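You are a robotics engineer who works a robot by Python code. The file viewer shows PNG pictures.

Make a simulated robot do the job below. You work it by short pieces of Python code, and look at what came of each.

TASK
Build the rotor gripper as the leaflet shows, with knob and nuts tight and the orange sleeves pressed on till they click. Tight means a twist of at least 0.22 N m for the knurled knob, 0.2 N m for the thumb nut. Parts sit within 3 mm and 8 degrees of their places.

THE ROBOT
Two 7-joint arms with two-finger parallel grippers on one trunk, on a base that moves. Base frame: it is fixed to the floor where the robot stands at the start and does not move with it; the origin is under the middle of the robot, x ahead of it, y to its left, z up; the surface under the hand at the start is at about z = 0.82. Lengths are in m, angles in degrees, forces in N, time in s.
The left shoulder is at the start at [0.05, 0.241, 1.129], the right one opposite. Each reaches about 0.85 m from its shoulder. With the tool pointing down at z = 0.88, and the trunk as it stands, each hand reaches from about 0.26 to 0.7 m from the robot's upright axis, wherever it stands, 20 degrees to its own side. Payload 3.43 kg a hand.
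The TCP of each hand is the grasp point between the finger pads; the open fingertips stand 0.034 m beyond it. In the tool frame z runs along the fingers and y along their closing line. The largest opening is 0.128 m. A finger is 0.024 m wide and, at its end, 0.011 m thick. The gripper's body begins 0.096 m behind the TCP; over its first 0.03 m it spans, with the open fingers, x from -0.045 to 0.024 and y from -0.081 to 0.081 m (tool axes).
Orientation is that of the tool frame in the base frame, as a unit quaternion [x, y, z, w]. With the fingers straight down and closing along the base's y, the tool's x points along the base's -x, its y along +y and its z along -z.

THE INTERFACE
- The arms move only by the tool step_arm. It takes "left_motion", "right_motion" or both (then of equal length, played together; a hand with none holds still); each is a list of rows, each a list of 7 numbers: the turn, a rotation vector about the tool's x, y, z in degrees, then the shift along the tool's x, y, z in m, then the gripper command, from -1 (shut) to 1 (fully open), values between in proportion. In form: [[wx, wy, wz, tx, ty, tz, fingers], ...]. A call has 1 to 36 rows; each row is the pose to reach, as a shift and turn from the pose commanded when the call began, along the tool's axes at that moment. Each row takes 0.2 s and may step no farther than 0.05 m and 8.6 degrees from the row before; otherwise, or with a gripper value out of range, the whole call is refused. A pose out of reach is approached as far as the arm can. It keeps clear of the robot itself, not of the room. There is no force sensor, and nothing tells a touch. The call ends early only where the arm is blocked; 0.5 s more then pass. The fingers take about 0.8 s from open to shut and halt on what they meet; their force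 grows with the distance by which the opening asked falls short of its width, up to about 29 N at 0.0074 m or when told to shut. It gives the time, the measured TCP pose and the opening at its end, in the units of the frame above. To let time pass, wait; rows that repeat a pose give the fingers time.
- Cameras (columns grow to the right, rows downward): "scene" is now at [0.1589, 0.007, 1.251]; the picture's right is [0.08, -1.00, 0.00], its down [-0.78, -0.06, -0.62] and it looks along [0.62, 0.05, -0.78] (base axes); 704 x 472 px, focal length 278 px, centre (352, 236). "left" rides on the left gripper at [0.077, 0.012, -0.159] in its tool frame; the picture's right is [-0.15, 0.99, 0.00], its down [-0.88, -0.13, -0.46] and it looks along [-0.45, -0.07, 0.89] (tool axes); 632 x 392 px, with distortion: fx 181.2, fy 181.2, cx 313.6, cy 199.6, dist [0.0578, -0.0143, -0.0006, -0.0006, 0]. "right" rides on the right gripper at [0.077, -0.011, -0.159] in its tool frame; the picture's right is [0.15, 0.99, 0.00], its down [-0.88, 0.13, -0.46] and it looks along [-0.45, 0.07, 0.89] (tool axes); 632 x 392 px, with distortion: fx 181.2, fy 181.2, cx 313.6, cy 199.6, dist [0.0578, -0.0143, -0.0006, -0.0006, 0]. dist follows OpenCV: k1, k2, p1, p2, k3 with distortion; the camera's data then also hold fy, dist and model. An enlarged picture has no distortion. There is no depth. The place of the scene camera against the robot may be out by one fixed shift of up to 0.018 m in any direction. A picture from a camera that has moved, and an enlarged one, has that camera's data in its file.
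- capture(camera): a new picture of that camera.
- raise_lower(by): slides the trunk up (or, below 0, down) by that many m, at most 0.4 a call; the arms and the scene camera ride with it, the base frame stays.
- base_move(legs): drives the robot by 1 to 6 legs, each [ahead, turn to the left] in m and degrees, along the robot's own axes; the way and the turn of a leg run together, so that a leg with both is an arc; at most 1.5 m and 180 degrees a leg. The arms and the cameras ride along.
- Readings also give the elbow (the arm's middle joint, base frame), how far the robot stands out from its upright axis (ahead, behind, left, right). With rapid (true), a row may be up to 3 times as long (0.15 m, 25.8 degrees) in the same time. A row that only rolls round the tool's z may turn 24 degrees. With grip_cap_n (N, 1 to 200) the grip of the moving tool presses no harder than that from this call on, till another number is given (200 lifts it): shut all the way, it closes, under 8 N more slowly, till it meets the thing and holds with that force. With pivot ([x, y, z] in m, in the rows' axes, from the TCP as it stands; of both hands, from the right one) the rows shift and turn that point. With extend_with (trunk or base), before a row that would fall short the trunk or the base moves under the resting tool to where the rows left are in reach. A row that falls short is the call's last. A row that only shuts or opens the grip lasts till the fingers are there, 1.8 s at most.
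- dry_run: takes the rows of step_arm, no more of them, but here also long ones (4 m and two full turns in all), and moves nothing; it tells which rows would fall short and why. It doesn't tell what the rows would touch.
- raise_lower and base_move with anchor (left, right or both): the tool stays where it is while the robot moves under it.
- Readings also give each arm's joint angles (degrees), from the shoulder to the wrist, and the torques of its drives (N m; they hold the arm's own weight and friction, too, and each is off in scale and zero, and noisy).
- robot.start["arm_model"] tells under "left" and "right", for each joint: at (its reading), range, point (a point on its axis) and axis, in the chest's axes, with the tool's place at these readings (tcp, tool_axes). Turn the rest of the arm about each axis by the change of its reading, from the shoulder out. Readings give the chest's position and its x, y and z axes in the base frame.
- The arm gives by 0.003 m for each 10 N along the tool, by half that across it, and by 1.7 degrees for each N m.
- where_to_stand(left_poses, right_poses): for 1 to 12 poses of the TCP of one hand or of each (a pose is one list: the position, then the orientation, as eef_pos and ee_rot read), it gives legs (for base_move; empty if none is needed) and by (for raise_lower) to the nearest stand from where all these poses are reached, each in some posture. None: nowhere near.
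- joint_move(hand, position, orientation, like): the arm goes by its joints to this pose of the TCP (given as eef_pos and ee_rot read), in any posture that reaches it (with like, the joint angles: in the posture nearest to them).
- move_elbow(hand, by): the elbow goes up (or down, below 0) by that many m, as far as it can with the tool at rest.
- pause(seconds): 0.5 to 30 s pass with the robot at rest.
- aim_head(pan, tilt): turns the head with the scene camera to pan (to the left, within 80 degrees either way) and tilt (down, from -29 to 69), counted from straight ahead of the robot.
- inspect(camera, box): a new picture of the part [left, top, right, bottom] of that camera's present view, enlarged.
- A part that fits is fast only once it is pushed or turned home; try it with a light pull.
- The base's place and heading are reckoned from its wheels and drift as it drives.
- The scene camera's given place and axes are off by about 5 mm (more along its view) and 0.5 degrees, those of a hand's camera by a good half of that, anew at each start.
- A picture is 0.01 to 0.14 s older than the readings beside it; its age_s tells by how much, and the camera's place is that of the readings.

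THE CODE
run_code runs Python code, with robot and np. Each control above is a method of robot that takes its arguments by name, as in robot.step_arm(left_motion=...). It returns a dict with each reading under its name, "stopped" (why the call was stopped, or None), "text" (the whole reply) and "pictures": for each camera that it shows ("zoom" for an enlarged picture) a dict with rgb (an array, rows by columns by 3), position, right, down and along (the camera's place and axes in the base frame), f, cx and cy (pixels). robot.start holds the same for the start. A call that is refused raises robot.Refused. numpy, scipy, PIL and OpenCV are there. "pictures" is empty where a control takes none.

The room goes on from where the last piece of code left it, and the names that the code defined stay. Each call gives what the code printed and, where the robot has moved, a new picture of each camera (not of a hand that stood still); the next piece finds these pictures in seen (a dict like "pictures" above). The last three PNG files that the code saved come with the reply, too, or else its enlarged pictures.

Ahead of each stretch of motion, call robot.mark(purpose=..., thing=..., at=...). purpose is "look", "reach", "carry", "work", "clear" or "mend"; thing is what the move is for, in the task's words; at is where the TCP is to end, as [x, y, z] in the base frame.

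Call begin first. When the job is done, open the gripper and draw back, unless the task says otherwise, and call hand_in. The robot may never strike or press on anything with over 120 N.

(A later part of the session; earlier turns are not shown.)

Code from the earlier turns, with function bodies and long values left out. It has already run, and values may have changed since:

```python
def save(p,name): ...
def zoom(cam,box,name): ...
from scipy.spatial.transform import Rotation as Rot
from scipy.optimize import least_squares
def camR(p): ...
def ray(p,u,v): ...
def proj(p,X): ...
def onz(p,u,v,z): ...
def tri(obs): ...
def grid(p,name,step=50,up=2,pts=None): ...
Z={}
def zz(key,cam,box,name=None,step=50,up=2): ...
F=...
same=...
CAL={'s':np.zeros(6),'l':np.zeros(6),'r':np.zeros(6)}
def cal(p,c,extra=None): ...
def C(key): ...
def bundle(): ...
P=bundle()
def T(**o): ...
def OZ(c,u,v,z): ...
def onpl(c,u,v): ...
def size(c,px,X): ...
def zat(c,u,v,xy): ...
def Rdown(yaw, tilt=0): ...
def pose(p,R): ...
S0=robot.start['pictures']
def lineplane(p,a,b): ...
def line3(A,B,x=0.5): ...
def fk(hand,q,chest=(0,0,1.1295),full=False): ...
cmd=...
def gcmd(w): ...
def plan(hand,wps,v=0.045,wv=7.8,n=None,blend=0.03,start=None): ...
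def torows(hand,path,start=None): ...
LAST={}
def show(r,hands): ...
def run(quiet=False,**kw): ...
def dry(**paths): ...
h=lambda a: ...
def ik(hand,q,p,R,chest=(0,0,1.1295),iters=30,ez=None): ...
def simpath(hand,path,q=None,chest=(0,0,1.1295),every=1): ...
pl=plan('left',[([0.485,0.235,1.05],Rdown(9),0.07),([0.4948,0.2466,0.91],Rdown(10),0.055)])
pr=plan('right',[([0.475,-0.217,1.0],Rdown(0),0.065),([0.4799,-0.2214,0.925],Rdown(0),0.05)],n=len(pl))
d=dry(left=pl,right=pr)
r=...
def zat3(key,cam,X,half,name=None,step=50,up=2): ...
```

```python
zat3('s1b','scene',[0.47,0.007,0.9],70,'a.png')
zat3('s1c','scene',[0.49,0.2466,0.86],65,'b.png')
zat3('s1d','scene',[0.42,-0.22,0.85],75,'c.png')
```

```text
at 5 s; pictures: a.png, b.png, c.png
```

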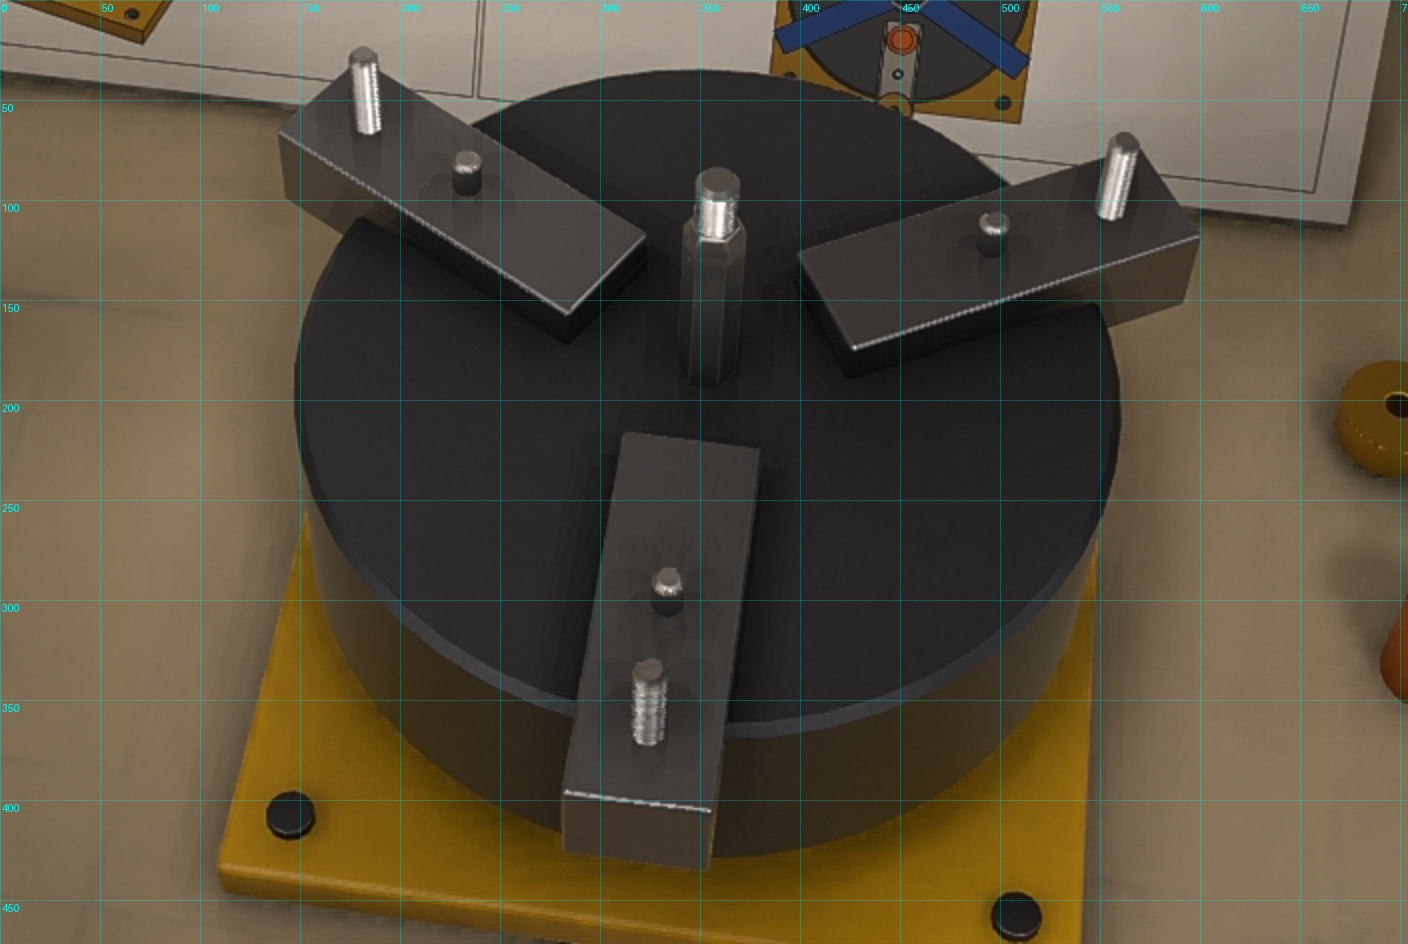

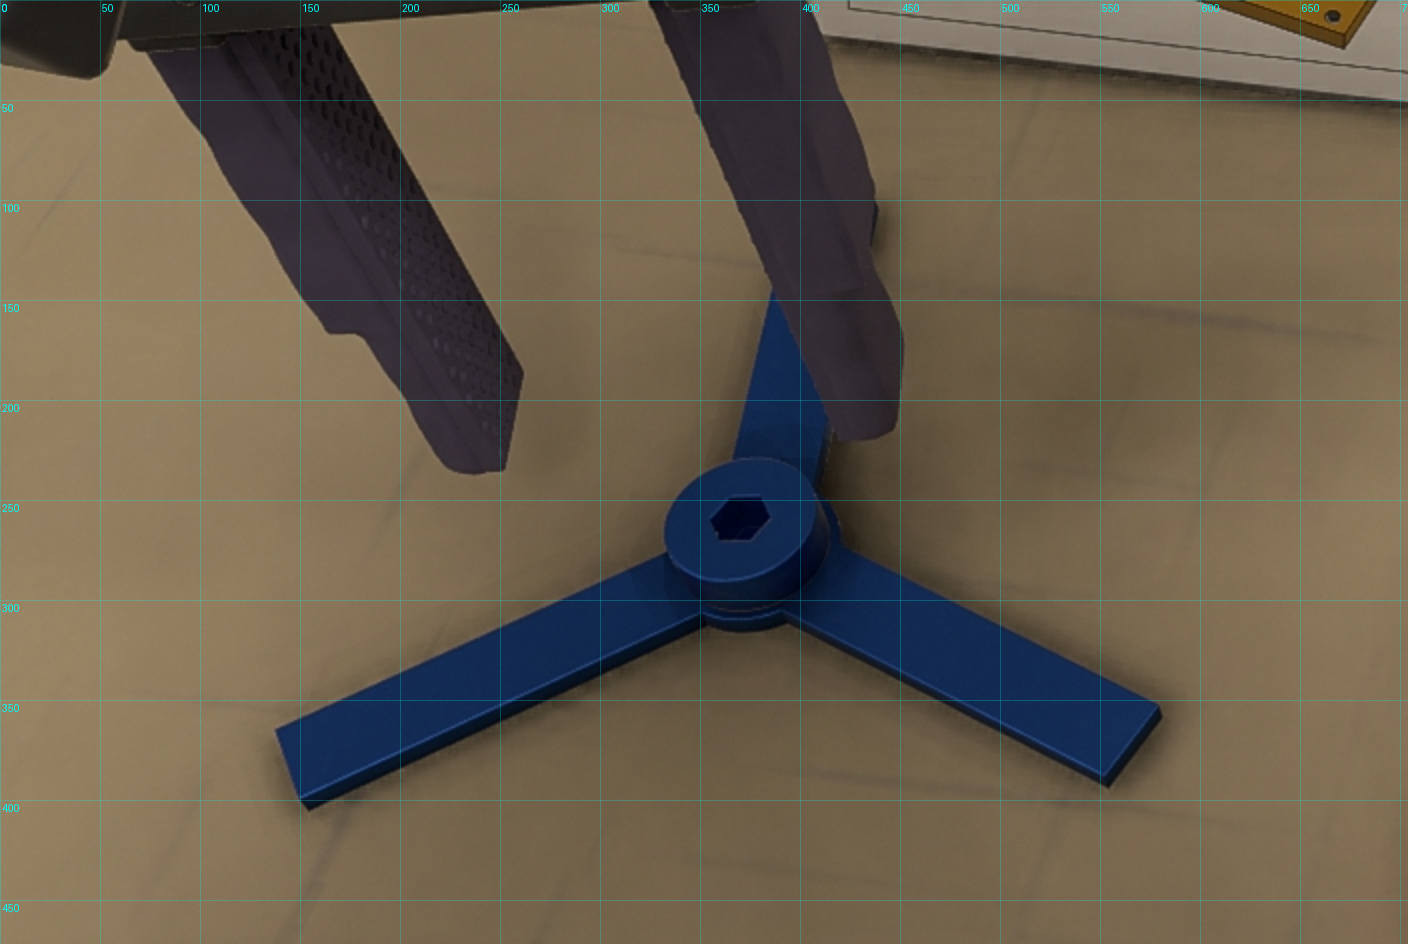

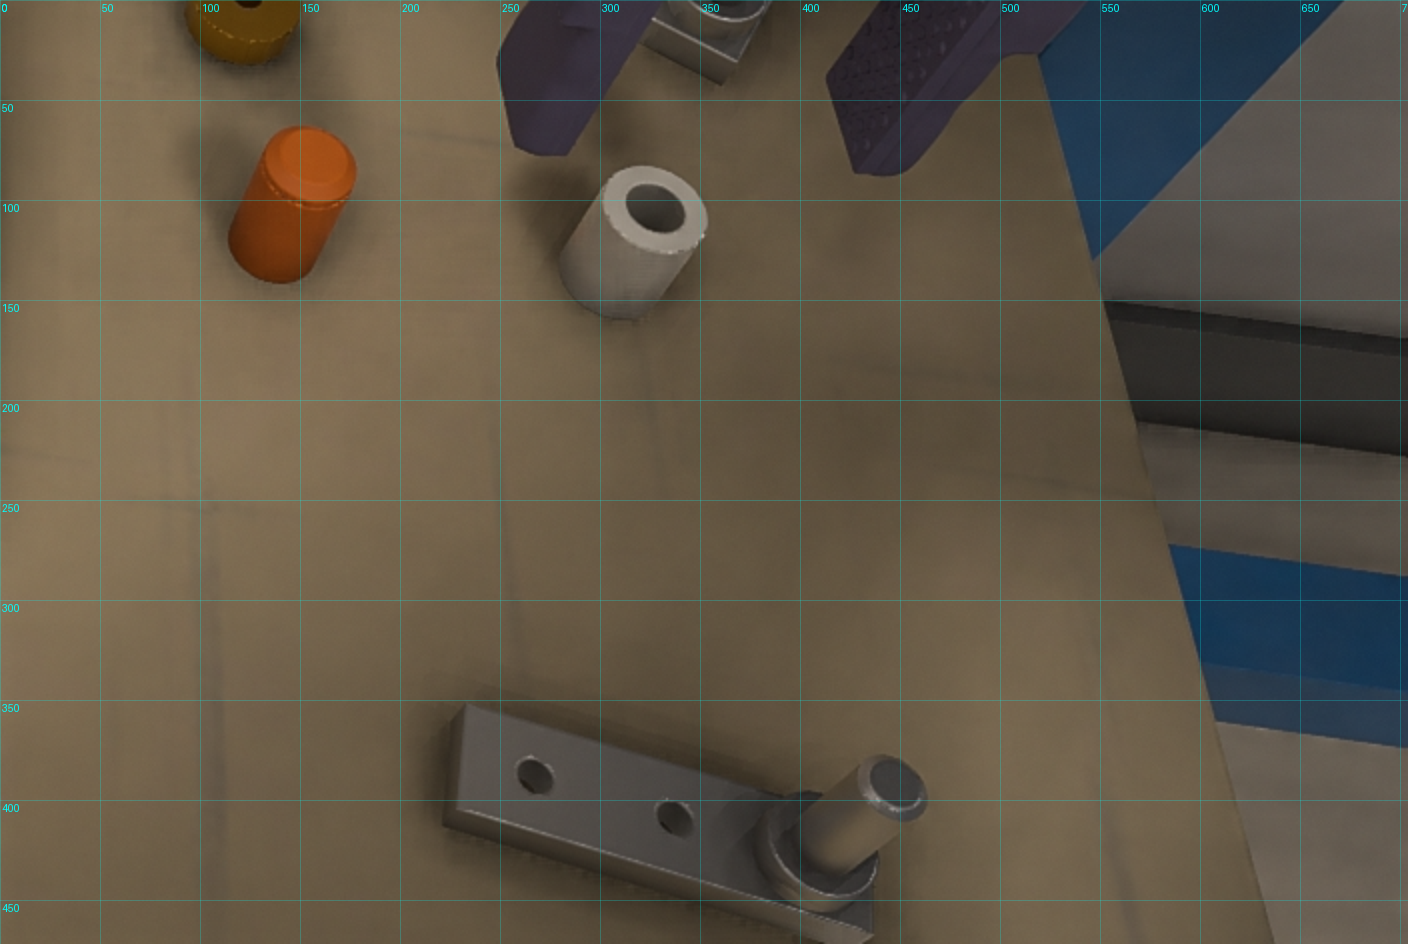

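```python
def add(key,**pts):
    for k,uv in pts.items(): F.setdefault(k,{})[key]=uv
add('r1',spacer=(594,315),slA=(1133,433),jB_c1=(418,652))
add('r1b',F_iR=(650,347),F_iL=(763,372),R_in=(497,440),R_if=(485,535),R_on=(121,528),R_pin=(336,552),F_pin=(901,210),F_stud=(1143,82),C=(881,617),L_if=(607,557),L_pin=(762,634),L_stud=(871,739),rot_c=(1134,406),L_on=(846,665),L_of=(732,722))
add('r1c',jA_post=(433,181),jA_h1=(618,394),jA_h2=(830,505),jA_c1=(987,454),jA_c2=(888,667),jA_c3=(349,116))
add('l1',rot_c=(618,374),rot_b1=(143,76),rot_b2=(112,171),rot_a1=(1059,8),rot_a2=(1104,99),rot_c1=(691,768),rot_c2=(609,773))
add('l1b',scrL=(683,40),F_iL=(108,296),L_in=(260,438),L_if=(242,524),L_on=(653,622),L_of=(621,694),L_pin=(406,593),L_stud=(486,692),rot_b1=(1048,143),rot_b2=(1029,204))
add('s1',nutB=(607,318),slB=(547,434),nutA=(386,696),slA=(454,869),spacer=(822,921),jB_post=(952,597),jB_h2=(962,564),jB_c4=(1030,552),jB_c2=(910,765),R_stud=(111,430),R_on=(185,527),leafBR=(334,514))
add('s_parts',nutB=(590,262)); add('r_parts',slB=(650,642))
add('s1b',scrL=(290,814),scrR=(1017,915),F_oL=(565,792),F_oR=(711,811),F_iL=(624,432),F_iR=(760,449),F_stud=(650,669),F_pin=(669,577),R_in=(854,348),R_if=(798,254),R_on=(1199,235),R_stud=(1125,140),R_pin=(995,219),L_in=(568,313),L_if=(646,235),L_on=(279,131),L_stud=(363,54),L_pin=(467,158),C=(718,181))
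add('s1c',rot_c=(740,518),rot_a1=(300,798),rot_a2=(275,730),rot_b1=(1104,775),rot_b2=(1158,704))
add('s1d',spacer=(655,208),slA=(311,153),jA_post=(895,785),jA_h1=(675,819),jA_h2=(535,776),jA_c1=(458,808),jA_c2=(467,704))
same+= [['nutA','nutB'],['slA','slB'],['L_of','L_on']]
# rests of the hands
MP={'r':np.array([0.077,-0.011,-0.159]),'l':np.array([0.077,0.012,-0.159])}
MR={c:Rdown(0).inv()*Rot.from_matrix(camR(S0[n])) for c,n in (('r','right'),('l','left'))}
REST={'r0':dict(p=np.array([0.3947,-0.1531,1.0643]),R=Rdown(0)),'l0':dict(p=np.array([0.4348,0.072,1.2227]),R=Rdown(0)),
      'r1':dict(cmd['right']),'l1':dict(cmd['left'])}
RK={k:(k[0]+'0' if k[1]=='_' else k[:2]) for k in Z if k[0] in 'rl'}
TIPS=[('r1','r1',1,-1,(411,286)),('r1','r1',1,1,(908,356)),('r1','r1',-1,1,(866,535)),('r1','s1',-1,-1,(1005,783)),('r1','s1',1,-1,(1036,884)),('r1','s1d',-1,-1,(826,77)),('r1','s1d',1,-1,(855,173)),
('l1','l1',1,-1,(400,406)),('l1','l1',1,1,(812,348)),('l1','l1',-1,-1,(433,543)),('l1','s1c',1,1,(504,470)),('l1','s1c',-1,1,(524,373))]
MC={'r':np.zeros(6),'l':np.zeros(6)}
def handcam(p,c,tp,tR,mc=None):
    mc=MC[c] if mc is None else mc; q=dict(p)
    q['position']=tp+tR.apply(MP[c]+mc[:3]); q['right'],q['down'],q['along']=(tR*MR[c]*Rot.from_rotvec(mc[3:])).as_matrix().T
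    return q
from scipy.sparse import lil_matrix
def bundle2():
    global P
    names=list(F); X0=np.array([P[k] if k in P else tri([(C(c),u/2,v/2) for c,(u,v) in F[k].items()])[0] for k in names])
    idx={k:i for i,k in enumerate(names)}; pics=sorted({c for k in F for c in F[k]}); rs=list(REST)
    ob={c:([idx[k] for k in names if c in F[k]],np.array([F[k][c] for k in names if c in F[k]])/2) for c in pics}
    n0=18+6+7*len(rs)
    def unpack(x):
        cs={'s':x[:6],'l':x[6:12],'r':x[12:18]}; off={'l':x[18:21],'r':x[21:24]}
        tp={}
        for i,k in enumerate(rs):
            d=x[24+7*i:31+7*i]; tp[k]=(REST[k]['p']+off[k[0]]+d[:3],Rot.from_rotvec(d[3:6])*REST[k]['R'],REST[k].get('w',.128)+d[6],d)
        return cs,off,tp,x[n0:].reshape(-1,3)
    def getcam(c,cs,tp):
        return cal(Z[c],cs['s']) if c[0]=='s' else handcam(Z[c],c[0],*tp[RK[c]][:2],cs[c[0]])
    def res(x):
        cs,off,tp,X=unpack(x)
        out=[cs['s']/np.r_[[0.01]*3,[np.radians(.5)]*3]]+[cs[c]/np.r_[[0.0025]*3,[np.radians(.35)]*3] for c in 'lr']+[off[c]/0.0007 for c in 'lr']
        for k in rs: out.append(tp[k][3]/np.r_[[0.0005]*3,[np.radians(.15)]*3,0.004])
        for c in pics:
            i,uv=ob[c]; out.append((np.atleast_2d(proj(getcam(c,cs,tp),X[i]))-uv).ravel()/0.6)
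        for k,c,sx,sy,uv in TIPS:
            p,R,w,_=tp[k]; out.append((proj(getcam(c,cs,tp),p+R.apply([sx*.012,sy*w/2,.034]))-np.array(uv)/2)/1.5)
        for g in same:
            z=X[[idx[k] for k in g],2]; out.append((z-z.mean())/0.0002)
        return np.concatenate(out)
    s=least_squares(res,np.r_[CAL['s'],MC['l'],MC['r'],np.zeros(6+7*len(rs)),X0.ravel()],x_scale=0.001,loss='soft_l1',max_nfev=40)
    cs,off,tp,X=unpack(s.x); CAL['s']=cs['s']; MC['l']=cs['l']; MC['r']=cs['r']
    print('rms',np.sqrt(np.mean(s.fun**2)))
    for c in cs: print(c,cs[c][:3]*1000,np.degrees(cs[c][3:]))
    print('off',off)
    for k in rs: print(k,tp[k][0],tp[k][3][:3]*1000,np.degrees(tp[k][3][3:6]),tp[k][2])
    for k,c,sx,sy,uv in TIPS:
        p,R,w,_=tp[k]; print(k,c,sx,sy,(proj(getcam(c,cs,tp),p+R.apply([sx*.012,sy*w/2,.034]))*2-np.array(uv)).round(1))
    P=dict(zip(names,X)); 
    for k in P: print(k,P[k],{c:np.round(proj(getcam(c,cs,tp),P[k])*2-np.array(uv),0).tolist() for c,uv in F[k].items() if np.abs(proj(getcam(c,cs,tp),P[k])*2-np.array(uv)).max()>2.5})
    return off,tp
import time; t0=time.time(); OFF,TP=bundle2(); print(time.time()-t0)
```

```text
rms 0.8085885000329167
s [-0.2495 -5.0869 14.6581] [-0.0306  0.1469  0.4371]
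l [-0.4947  0.7756 -0.1016] [-0.0266  0.0828 -0.2207]
r [ 1.2983 -5.8634 -6.0801] [-0.2772  0.1907  0.1002]
off {'l': array([-0.0001, -0.0004,  0.    ]), 'r': array([0.0001, 0.0004, 0.    ])}
r0 [ 0.3948 -0.1531  1.0652] [ 0.0494 -0.3254  0.8597] [-0.0495  0.0371  0.0697] 0.128
l0 [0.4342 0.0717 1.223 ] [-0.4282  0.0577  0.2971] [ 0.0271 -0.0589  0.0167] 0.128
r1 [ 0.48   -0.2201  0.9242] [-0.0024  0.9289 -0.8498] [ 0.2028 -0.0641 -0.0469] 0.05698234280455276
l1 [0.495  0.246  0.9097] [ 0.2992 -0.2551 -0.285 ] [-0.0622  0.0708  0.0222] 0.062192677833171506
r1 r1 1 -1 [-0.2 -2.3]
r1 r1 1 1 [ 0.5 -2.8]
r1 r1 -1 1 [-1.5  5.8]
r1 s1 -1 -1 [-0.6 -3.4]
r1 s1 1 -1 [0.8 2. ]
r1 s1d -1 -1 [-0.8 -2.9]
r1 s1d 1 -1 [0.4 0.7]
l1 l1 1 -1 [ 0.6 -1.9]
l1 l1 1 1 [ 1.8 -0.2]
l1 l1 -1 -1 [0.5 3.3]
l1 s1c 1 1 [0.5 2.3]
l1 s1c -1 1 [ 1.1 -2.3]
scrL [0.428  0.0826 0.8351] {}
scrR [ 0.4164 -0.0612  0.835 ] {}
F_oL [0.3958 0.0253 0.9129] {}
F_oR [0.3937 0.0005 0.9131] {}
F_iL [0.4703 0.0196 0.9131] {}
F_iR [ 0.4685 -0.0058  0.9129] {}
F_stud [0.4079 0.0118 0.9341] {'r_base': [4.0, 1.0]}
F_pin [0.4341 0.0098 0.9209] {}
R_in [ 0.4931 -0.0228  0.9129] {}
R_if [ 0.5156 -0.0119  0.9129] {}
R_on [ 0.5251 -0.0902  0.9131] {}
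R_stud [ 0.5305 -0.073   0.934 ] {}
R_pin [ 0.5198 -0.0495  0.9207] {}
L_in [0.4979 0.0319 0.9128] {}
L_if [0.5179 0.018  0.913 ] {}
L_on [0.5401 0.0937 0.9128] {}
L_stud [0.5426 0.0755 0.9339] {}
L_pin [0.5283 0.054  0.9209] {}
C [0.4934 0.0048 0.9593] {'r1b': [-0.0, 3.0]}
spacer [ 0.482  -0.2256  0.8509] {}
slA [ 0.4856 -0.1511  0.8576] {'r_parts': [0.0, 5.0], 's1d': [0.0, 4.0]}
nutA [ 0.545  -0.1495  0.8346] {}
jB_post [ 0.5521 -0.26    0.871 ] {}
jB_h2 [ 0.5945 -0.2879  0.8311] {}
jB_c1 [ 0.5485 -0.2447  0.8311] {'l_parts': [-7.0, 4.0]}
jB_c2 [ 0.5369 -0.263   0.8311] {}
jB_c3 [ 0.6116 -0.2864  0.8311] {}
jB_c4 [ 0.5994 -0.3041  0.8311] {}
jA_post [ 0.3512 -0.2335  0.871 ] {}
jA_h1 [ 0.3569 -0.21    0.8312] {}
jA_h2 [ 0.3632 -0.1847  0.8312] {}
jA_c1 [ 0.3561 -0.1689  0.831 ] {'l_parts': [-6.0, 0.0]}
jA_c2 [ 0.3771 -0.1741  0.831 ] {}
jA_c3 [ 0.3381 -0.2421  0.831 ] {}
slF [0.3543 0.0353 0.8579] {'r_jA': [-3.0, 2.0]}
leafBR [ 0.6037 -0.1456  0.8263] {}
rot_c [0.4958 0.2458 0.837 ] {}
rot_a1 [0.4337 0.317  0.8256] {}
rot_a2 [0.4478 0.3273 0.8256] {}
rot_b1 [0.4494 0.1636 0.8255] {}
rot_b2 [0.4654 0.1564 0.8257] {}
rot_c1 [0.5883 0.2643 0.8257] {}
rot_c2 [0.5901 0.2466 0.8256] {}
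L_of [0.5609 0.0799 0.9129] {}
nutB [ 0.6647 -0.2176  0.8346] {'s_parts': [-3.0, -0.0]}
slB [ 0.604  -0.1872  0.8577] {}
20.99892830848694
at 5 s; pictures: none, as the robot has not moved
```

```python
TZ=0.821
robot.mark(purpose='reach',thing='white spacer (right hand) and blue rotor (left hand)',at=[0.482,-0.226,0.868])
pr=plan('right',[([0.482,-0.2262,0.895],None,0.04),([0.482,-0.2262,0.8685],None,0.036)],v=0.02,blend=0.01)
pl=plan('left',[([0.4958,0.2462,0.885],None,0.046),([0.4958,0.2462,0.862],None,0.044)],n=len(pr),v=0.02,blend=0.01)
pr+=[(pr[-1][0],pr[-1][1],0.0)]; pl+=[(pl[-1][0],pl[-1][1],0.0)]
r=run(left=pl,right=pr)
def HC(key,hand=None):
    hand={'r':'right','l':'left'}[key[0]]; return handcam(Z[key],key[0],Z[key]['cp'],Z[key]['cR'])
def shot(key,X,half,name=None,step=50,up=2):
    cam={'r':'right','l':'left','s':'scene'}[key[0]]
    p=robot.capture(camera=cam)['pictures'][cam]
    pc=SC(p) if cam=='scene' else handcam(p,key[0],cmd[cam]['p'],cmd[cam]['R'])
    u,v=proj(pc,np.array(X,float)); H,W=p['rgb'].shape[:2]; hv=half*H/W
    u=np.clip(u,half,W-half); v=np.clip(v,hv,H-hv)
    q=zz(key,cam,[u-half,v-hv,u+half,v+hv],name,step,up)
    if cam!='scene': q['cp']=cmd[cam]['p'].copy(); q['cR']=cmd[cam]['R']
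    return q
def SC(p): return cal(p,'s')
def C(key): return SC(Z[key]) if key[0]=='s' else (HC(key) if 'cp' in Z[key] else handcam(Z[key],key[0],*TP[RK[key]][:2]))
shot('r2',P['spacer'],53,'a.png'); shot('l2',P['rot_c'],100,'b.png'); shot('s2',P['spacer'],58,'c.png')
```

```text
t 7.1 stopped None
left cmd [0.4958 0.2462 0.862 ] read [0.4972 0.245  0.8617] dR [ 0.01 -0.11 -0.1 ] open 0.029 
   q [96.0, 39.4, -122.3, 88.8, -84.1, 61.6, -123.3] tq [15.45, 0.55, 4.31, -0.7, -0.19, 0.05, -0.01] elbow [0.3025, 0.4243, 1.2406] chest [-0.0005, -0.0007, 1.2224]
right cmd [ 0.482  -0.2262  0.8685] read [ 0.4805 -0.2262  0.8664] dR [-0.11  0.    0.11] open 0.0206 
   q [81.6, 43.4, -99.8, 93.2, 82.9, -74.8, 51.4] tq [14.96, 0.58, 6.08, 0.34, 0.05, -0.03, 0.11] elbow [0.2834, -0.4399, 1.1841] chest [-0.0005, -0.0007, 1.2224]
at 7 s; pictures: scene, right, left, a.png, b.png, c.png
```

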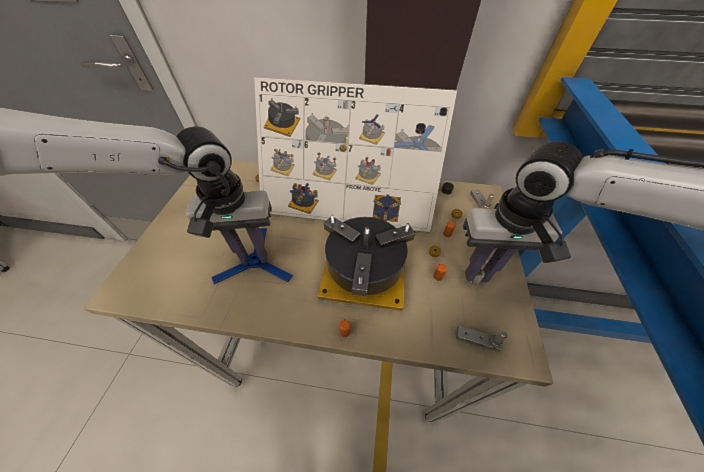

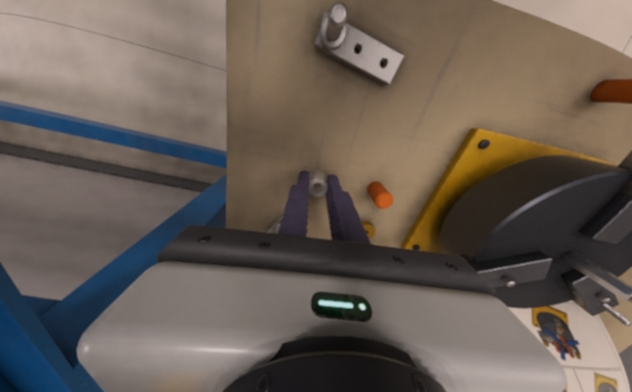

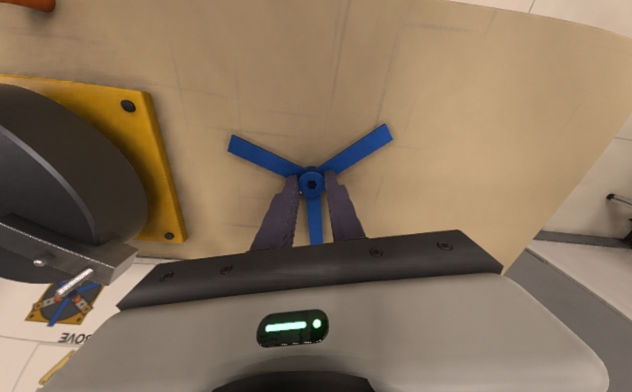

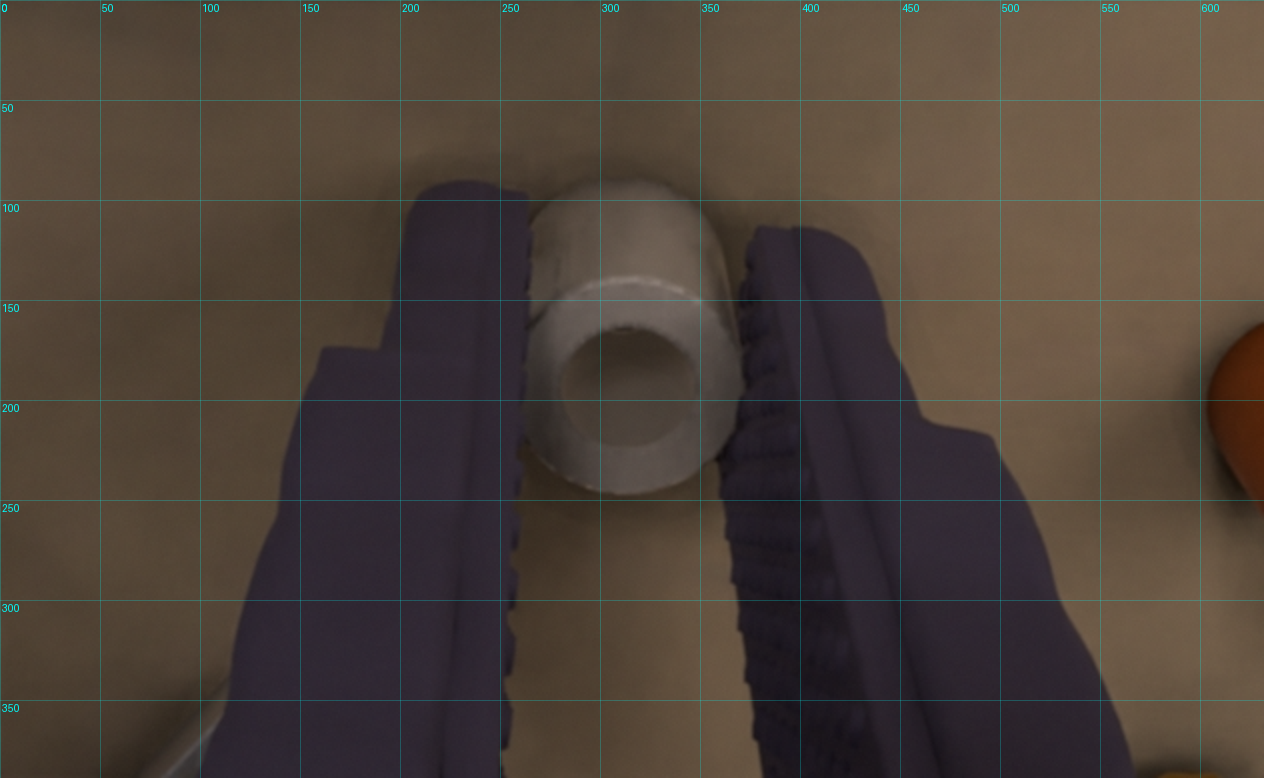

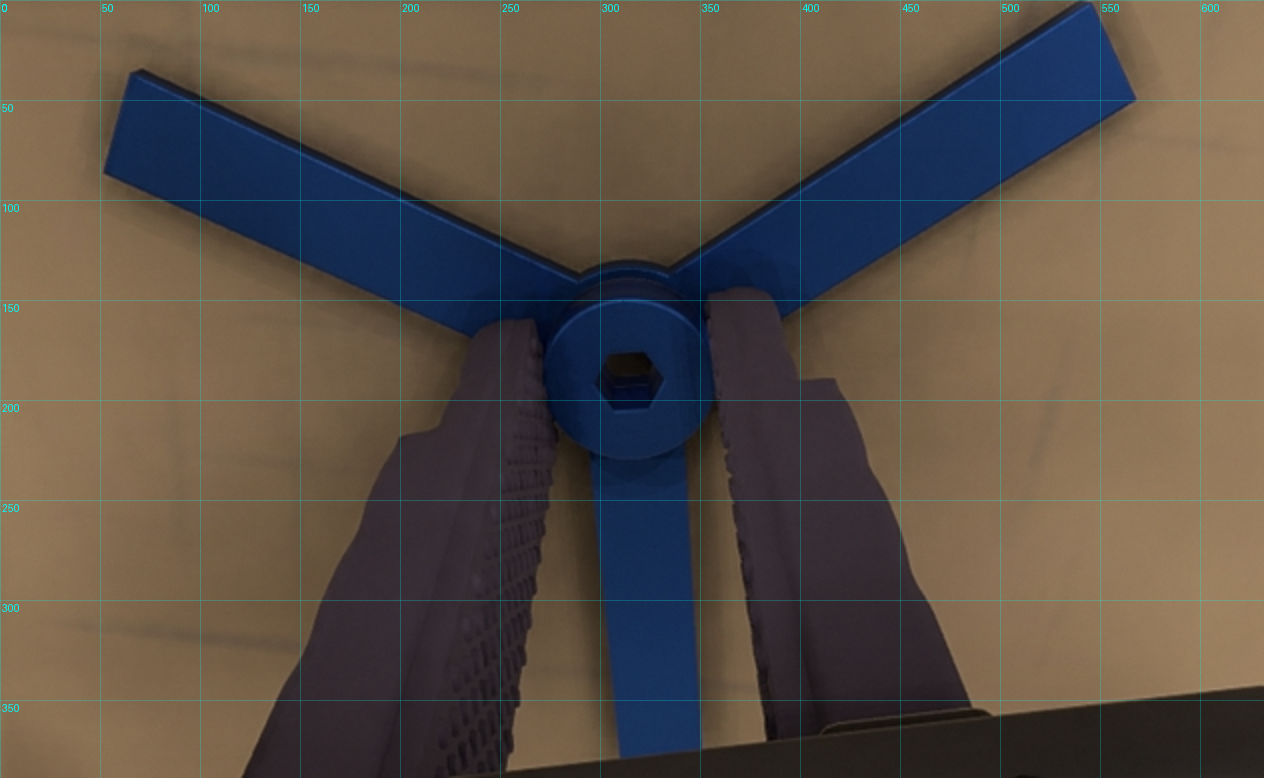

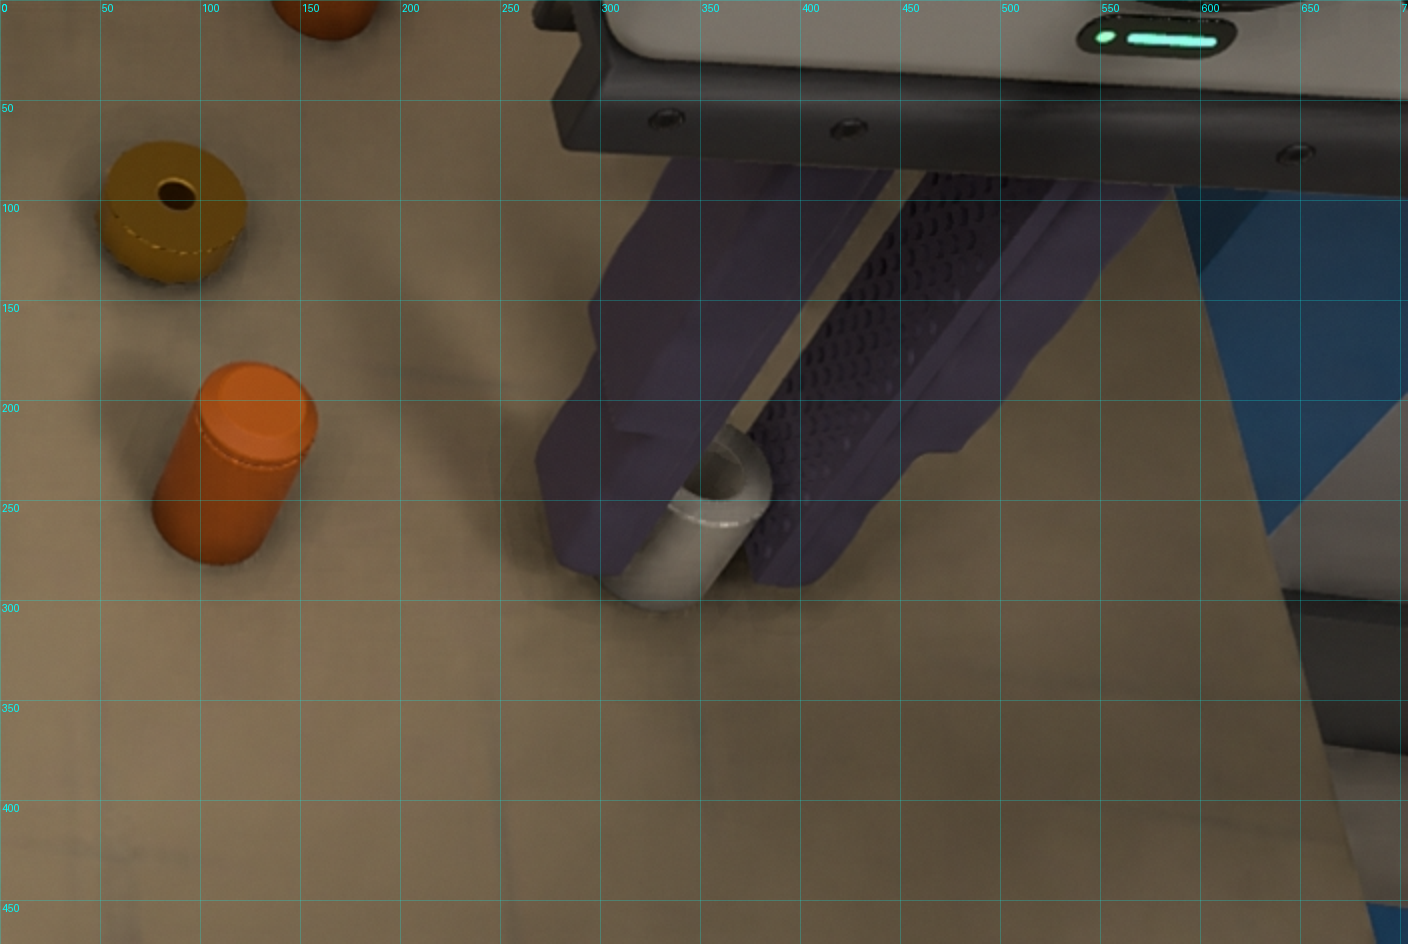

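```python
def intool(key,u,v,zt):
    """point seen at display pixel (u,v), at depth zt along the tool, in tool axes"""
    q=handcam(Z[key],key[0],np.zeros(3),Rot.identity()); return onz(q,u/2,v/2,zt)
print('spacer in tool',intool('r2',627,386,0.017),'rotor',intool('l2',629,381,0.0247))
rb=[intool('l2',*uv,0.0361) for uv in [(131,74),(103,172),(1090,3),(1136,99)]]; print(rb)
CEN=np.array([0.4936,0.0048])
robot.mark(purpose='carry',thing='white spacer onto the centre post',at=[0.4936,0.0048,0.951])
pr=plan('right',[([0.482,-0.222,0.99],None,None),([0.49,-0.1,1.03],None,None),([0.4936,0.0048,1.03],None,None),([0.4936,0.0048,1.014],None,None)],blend=0.02)
d=dry(right=pr)
if 'every row is in reach' in d['text']: r=run(right=pr)
def over(key,pts,name,step=50):
    grid(Z[key],name,step,2,proj(C(key),np.array([P[k] if isinstance(k,str) else k for k in pts])))
LM=['F_oL','F_oR','F_iL','F_iR','F_stud','F_pin','R_in','R_if','R_on','R_stud','R_pin','L_in','L_if','L_on','L_of','L_stud','L_pin','C']
shot('r3',[0.48,0.005,0.93],85); over('r3',LM,'a.png')
shot('s3',[0.4936,0.005,0.95],58); over('s3',LM,'b.png')
```

```text
spacer in tool [ 0.0005 -0.0002  0.017 ] rotor [ 0.0015 -0.      0.0247]
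[array([ 0.0614, -0.073 ,  0.0361]), array([ 0.047 , -0.083 ,  0.0361]), array([0.0504, 0.0807, 0.0361]), array([0.0345, 0.0886, 0.0361])]
every row is in reach
t 9.7 stopped None
right cmd [0.4936 0.0048 1.014 ] read [0.4932 0.0054 1.0132] dR [-0.11  0.11  0.11] open 0.0206 
   q [94.4, 7.9, -91.7, 75.2, 94.6, -90.0, 67.4] tq [16.26, 0.2, 5.73, -0.48, 0.02, 0.1, 0.14] elbow [0.359, -0.2656, 1.2468] chest [0.0002, -0.0002, 1.2232]
at 10 s; pictures: scene, right, a.png, b.png
```

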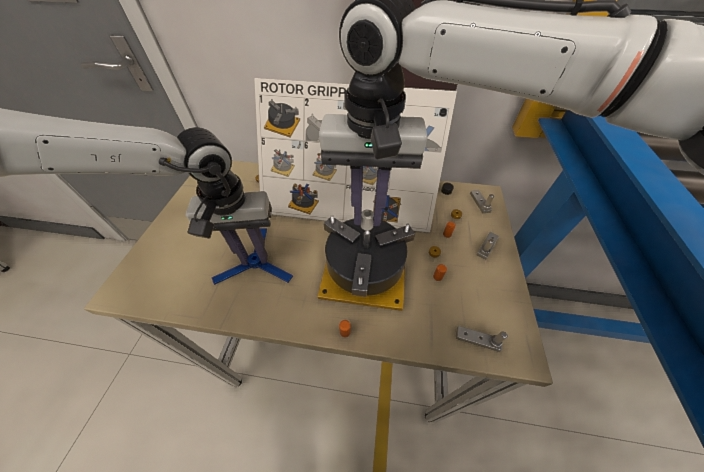

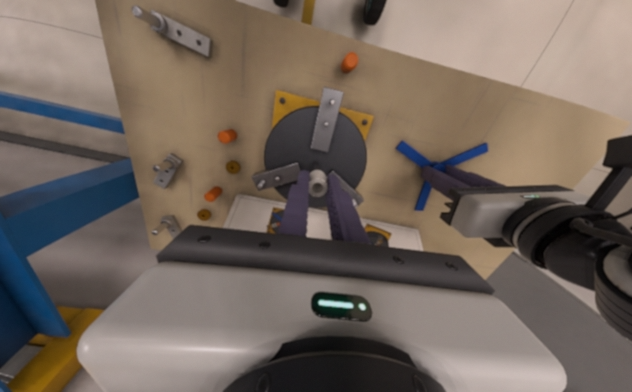

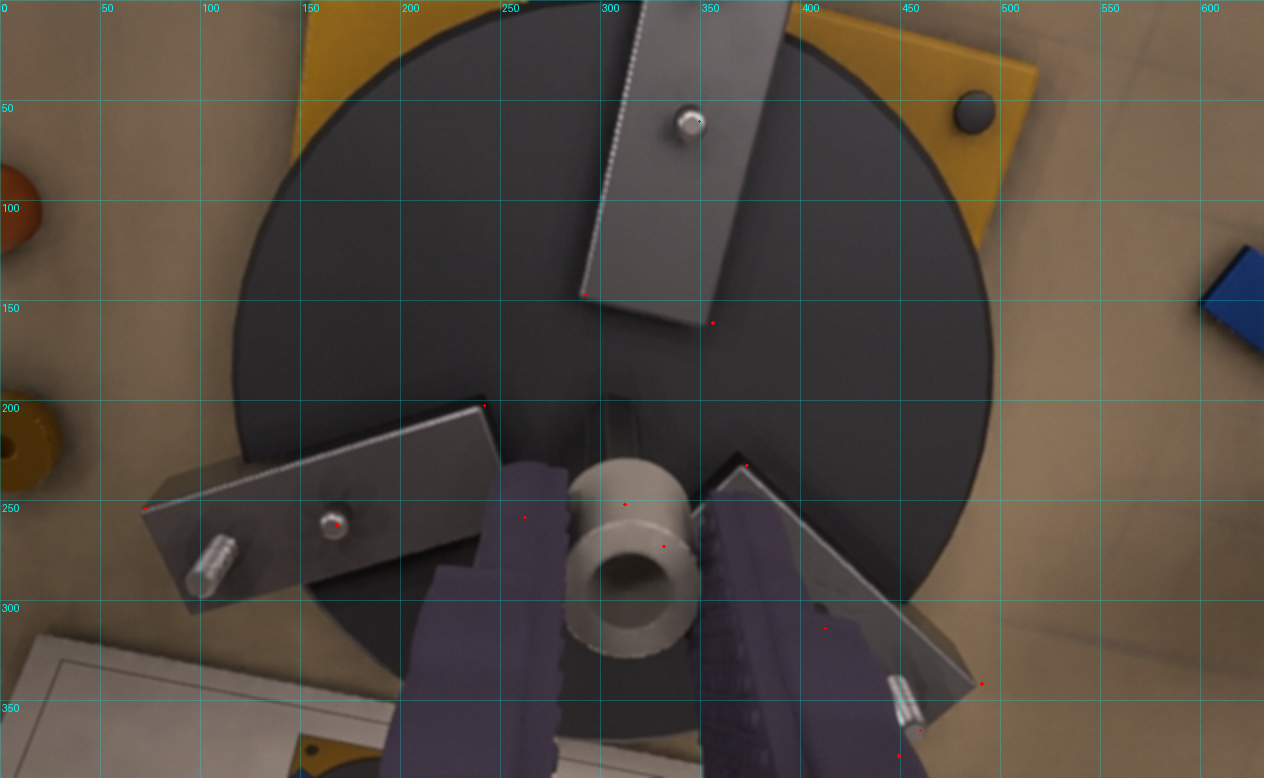

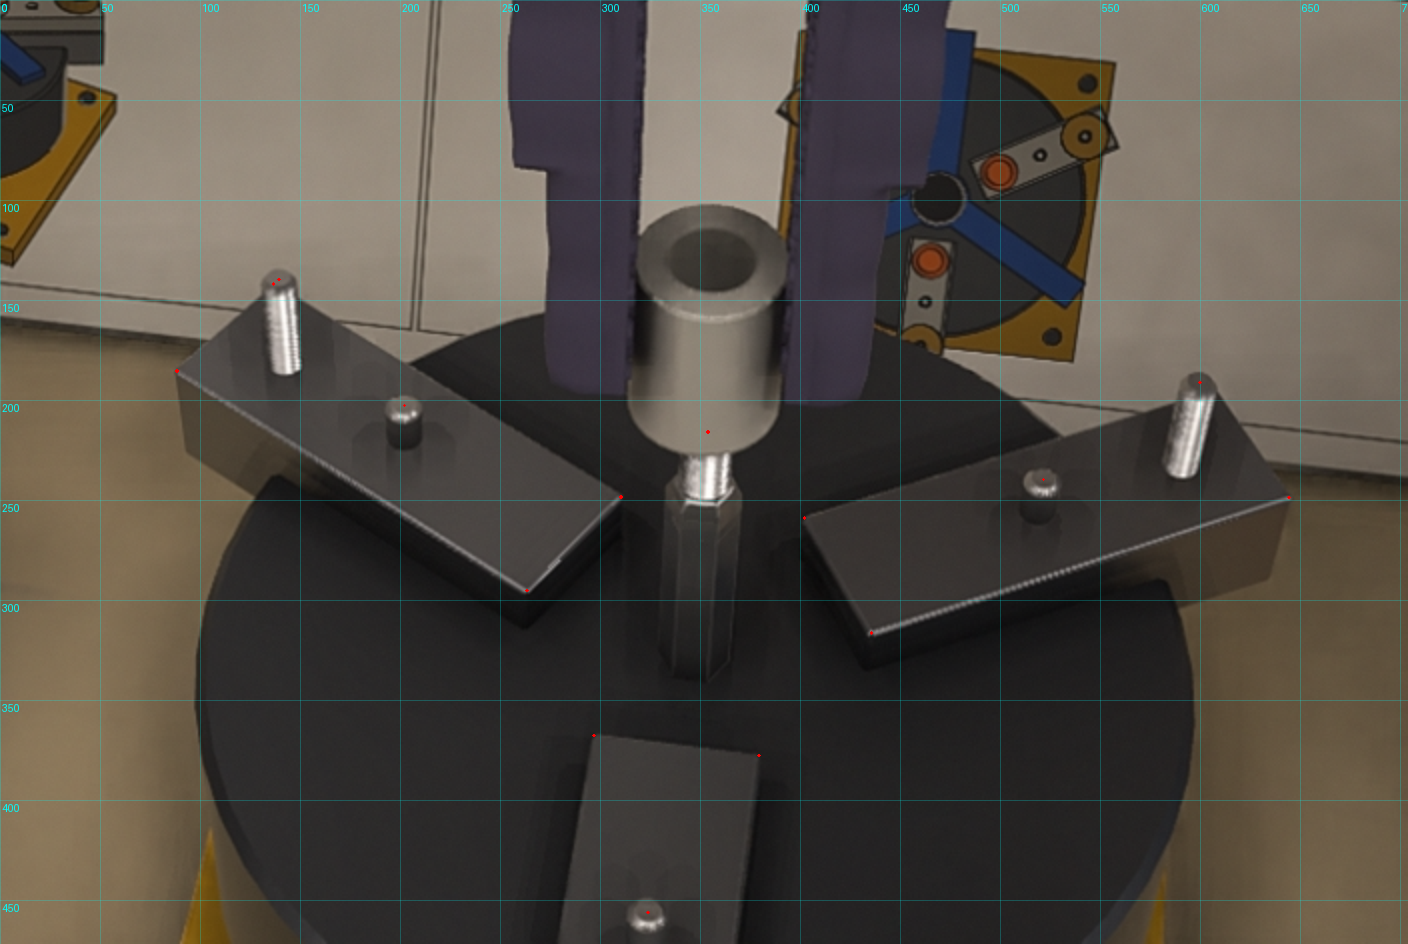

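```python
PN={}
def pnp(key,pts,sp=0.0015,sr=0.25,quiet=False):
    """true tool pose from landmarks seen by a hand camera (pts: name or 3D point -> display pixel)"""
    items=list(pts.items()) if isinstance(pts,dict) else pts
    X=np.array([P[k] if isinstance(k,str) else k for k,_ in items]); uv=np.array([u for _,u in items])/2; p=Z[key]
    def pose_(x): return p['cp']+x[:3],Rot.from_rotvec(x[3:])*p['cR']
    def res(x): return np.r_[(np.atleast_2d(proj(handcam(p,key[0],*pose_(x)),X))-uv).ravel()/0.6,x[:3]/sp,x[3:]/np.radians(sr)]
    s=least_squares(res,np.zeros(6),x_scale=0.001,loss='soft_l1'); PN[key]=pose_(s.x)
    if not quiet: print(key,'tool off cmd mm',(s.x[:3]*1000).round(2),'deg',np.degrees(s.x[3:]).round(2),'res',(s.fun[:-6]*1.2).round(0).tolist())
    return PN[key]
def C(key):
    if key[0]=='s': return SC(Z[key])
    if key in PN: return handcam(Z[key],key[0],*PN[key])
    return HC(key) if 'cp' in Z[key] else handcam(Z[key],key[0],*TP[RK[key]][:2])
tp,tR=pnp('r3',dict(F_pin=(691,124),F_iR=(581,296),F_iL=(707,325),R_in=(480,408),R_on=(141,512),R_pin=(333,527),R_stud=(200,585),L_in=(742,467),L_on=(976,686),L_stud=(915,731),scrL=(975,112)))
X,e=T(r3=(631,589),s3=(713,260)); print(X,e,'in tool',tR.inv().apply(X-tp))
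print('by grip',tp+tR.apply([0.0005,-0.0002,0.017]))
print('bottom',OZ('s3',704,401,X[2]-0.03))
```

```text
r3 tool off cmd mm [-0.36  0.78  0.59] deg [ 0.09  0.2  -0.05] res [2.0, 0.0, -1.0, 1.0, -0.0, 0.0, -0.0, -0.0, 1.0, -1.0, -0.0, 0.0, -1.0, 1.0, -1.0, 0.0, 1.0, -1.0, -0.0, -0.0, 0.0, 0.0]
[0.4926 0.0056 0.997 ] [0.05, 0.05] in tool [0.0006 0.     0.0176]
by grip [0.4927 0.0054 0.9976]
bottom [0.4927 0.0057 0.967 ]
at 10 s; pictures: none, as the robot has not moved
```

```python
def line(hand,p,n,R=None,w=None,start=None):
    c=start or cmd[hand]; R=c['R'] if R is None else R; w=c['w'] if w is None else w; rv=(c['R'].inv()*R).as_rotvec()
    return [(c['p']+(np.array(p)-c['p'])*f,c['R']*Rot.from_rotvec(rv*f),w) for f in np.arange(1,n+1)/n]
def st(path): return dict(p=np.array(path[-1][0]),R=path[-1][1],w=path[-1][2])
xy=[0.4945,0.0040]
pr=line('right',xy+[1.010],1); pr+=line('right',xy+[0.986],4,start=st(pr)); pr+=line('right',xy+[0.956],3,start=st(pr)); pr+=line('right',xy+[0.9503],2,start=st(pr))
r=run(right=pr)
shot('r4',[0.48,0.005,0.92],100); over('r4',LM,'a.png')
shot('s4',[0.4936,0.005,0.92],58); over('s4',LM+[[0.4935,0.0048,0.933]],'b.png')
```

```text
t 11.9 stopped None
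right cmd [0.4945 0.004  0.9503] read [0.4937 0.004  0.9502] dR [-0.11  0.    0.11] open 0.0206 
   q [88.7, 7.8, -95.5, 74.8, 90.3, -84.1, 67.2] tq [16.42, -1.13, 5.18, -0.5, -0.13, -0.05, 0.1] elbow [0.3616, -0.2646, 1.2165] chest [-0.0003, -0.0003, 1.2244]
at 12 s; pictures: scene, right, a.png, b.png
```

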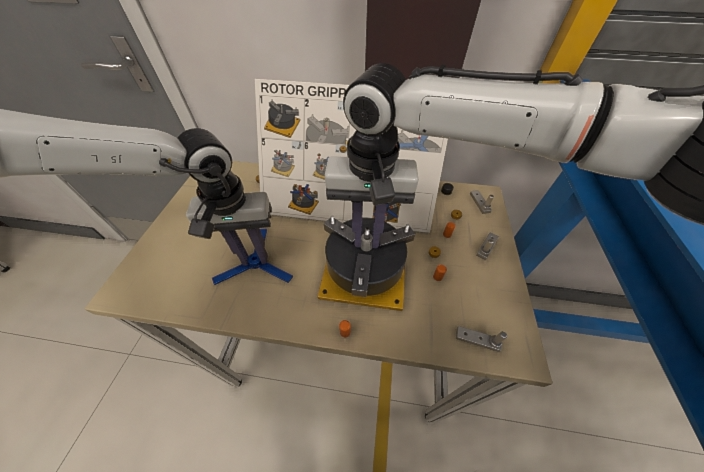

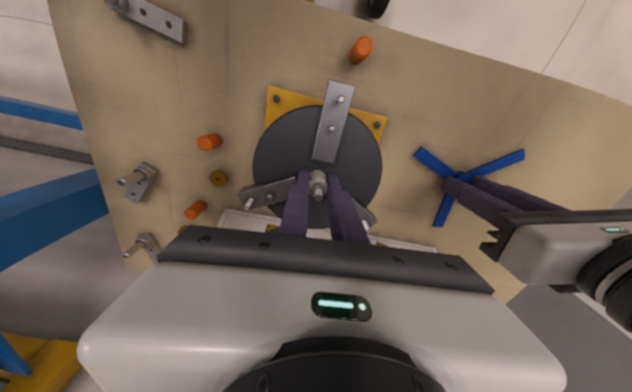

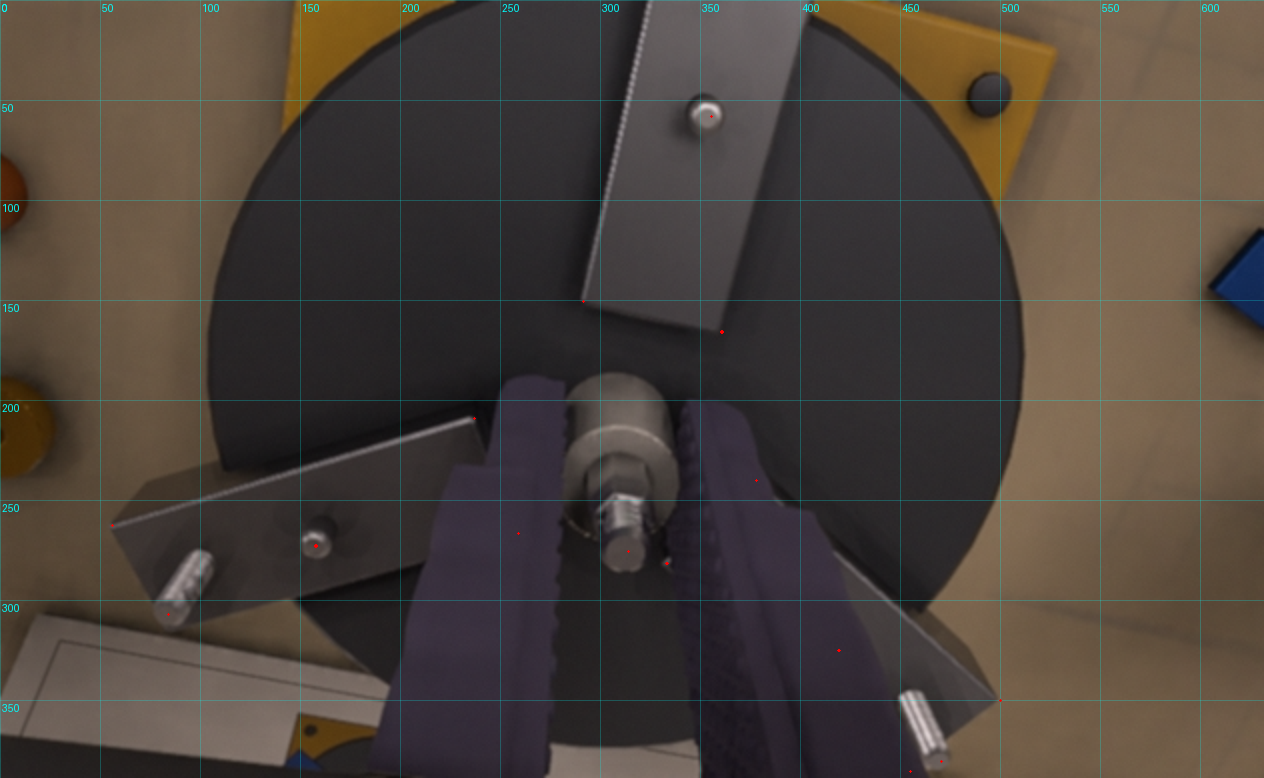

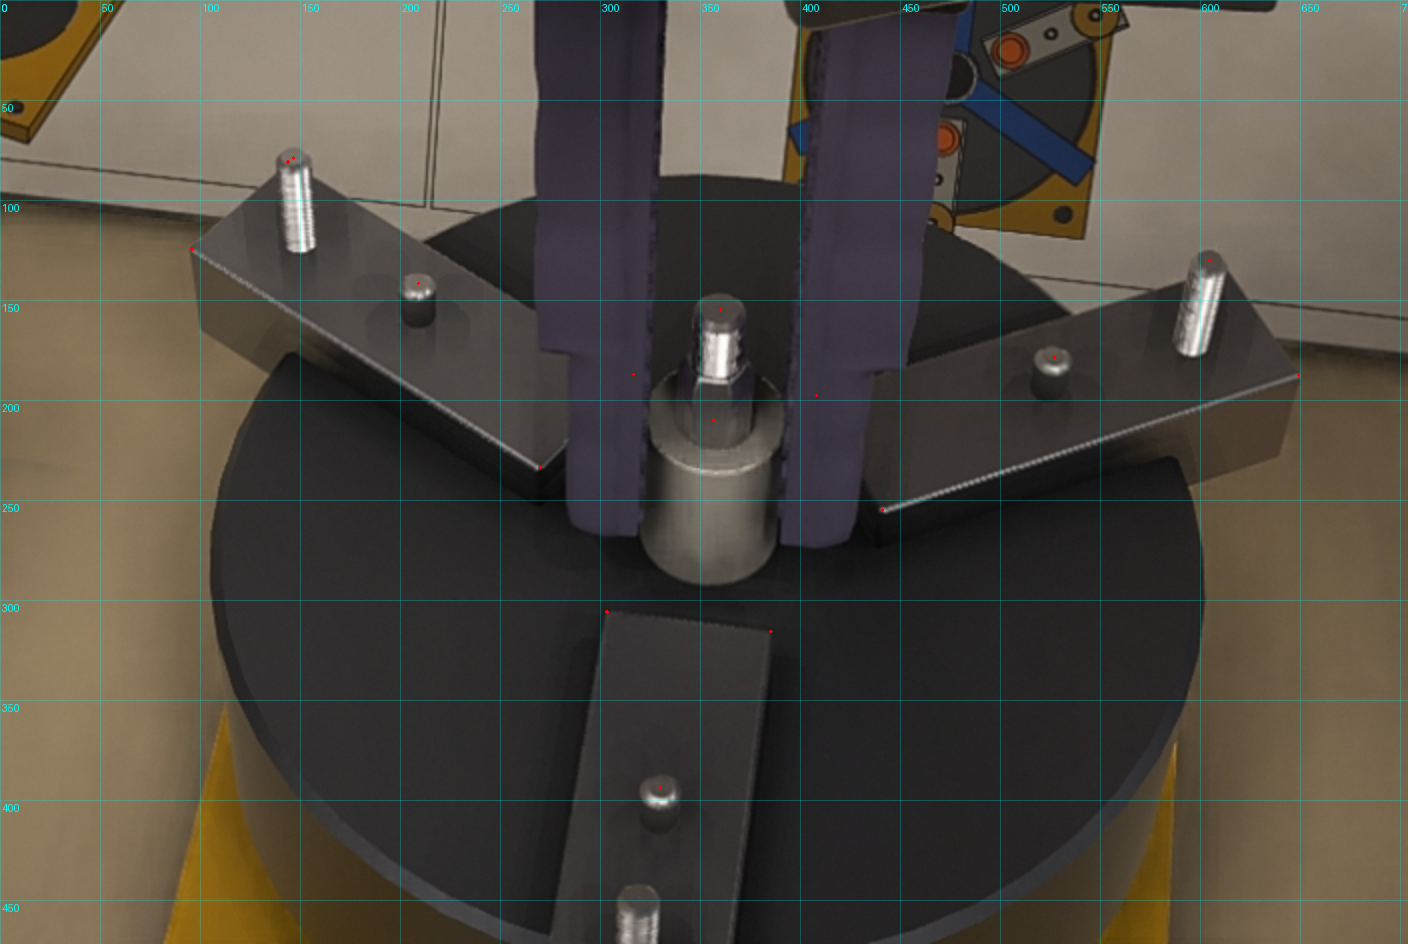

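```python
zz('s4w','scene',[260,350,500,472],'a.png'); zz('s4k','scene',[420,165,480,205],'b.png'); zz('r4w','right',[200,0,440,110],'c.png')
Ss=SC(S0['scene'])
print('leg foot R',onz(Ss,433,416,0),'L',onz(Ss,232,379,0))
for z in (0.1,0.15): print(z,'wheel R',onz(Ss,388,458,z),onz(Ss,438,462,z),'wheel L',onz(Ss,273,450,z),onz(Ss,325,451,z))
Rr=handcam(S0['right'],'r',*TP['r0'][:2]); Ll=handcam(S0['left'],'l',*TP['l0'][:2])
print(tri([(Ss,437,462),(Rr,316,58),(Ll,243,64)]))
```

```text
leg foot R [ 0.3165 -0.2843  0.    ] L [0.3866 0.5161 0.    ]
0.1 wheel R [ 0.1796 -0.104   0.1   ] [ 0.181 -0.263  0.1  ] wheel L [0.1733 0.27   0.1   ] [0.1828 0.1004 0.1   ]
0.15 wheel R [ 0.1793 -0.0991  0.15  ] [ 0.1806 -0.2512  0.15  ] wheel L [0.1732 0.2586 0.15  ] [0.1824 0.0963 0.15  ]
(array([ 0.1779, -0.1784,  0.4524]), [1.26, 2.29, 2.56])
at 12 s; pictures: a.png, b.png, c.png
```

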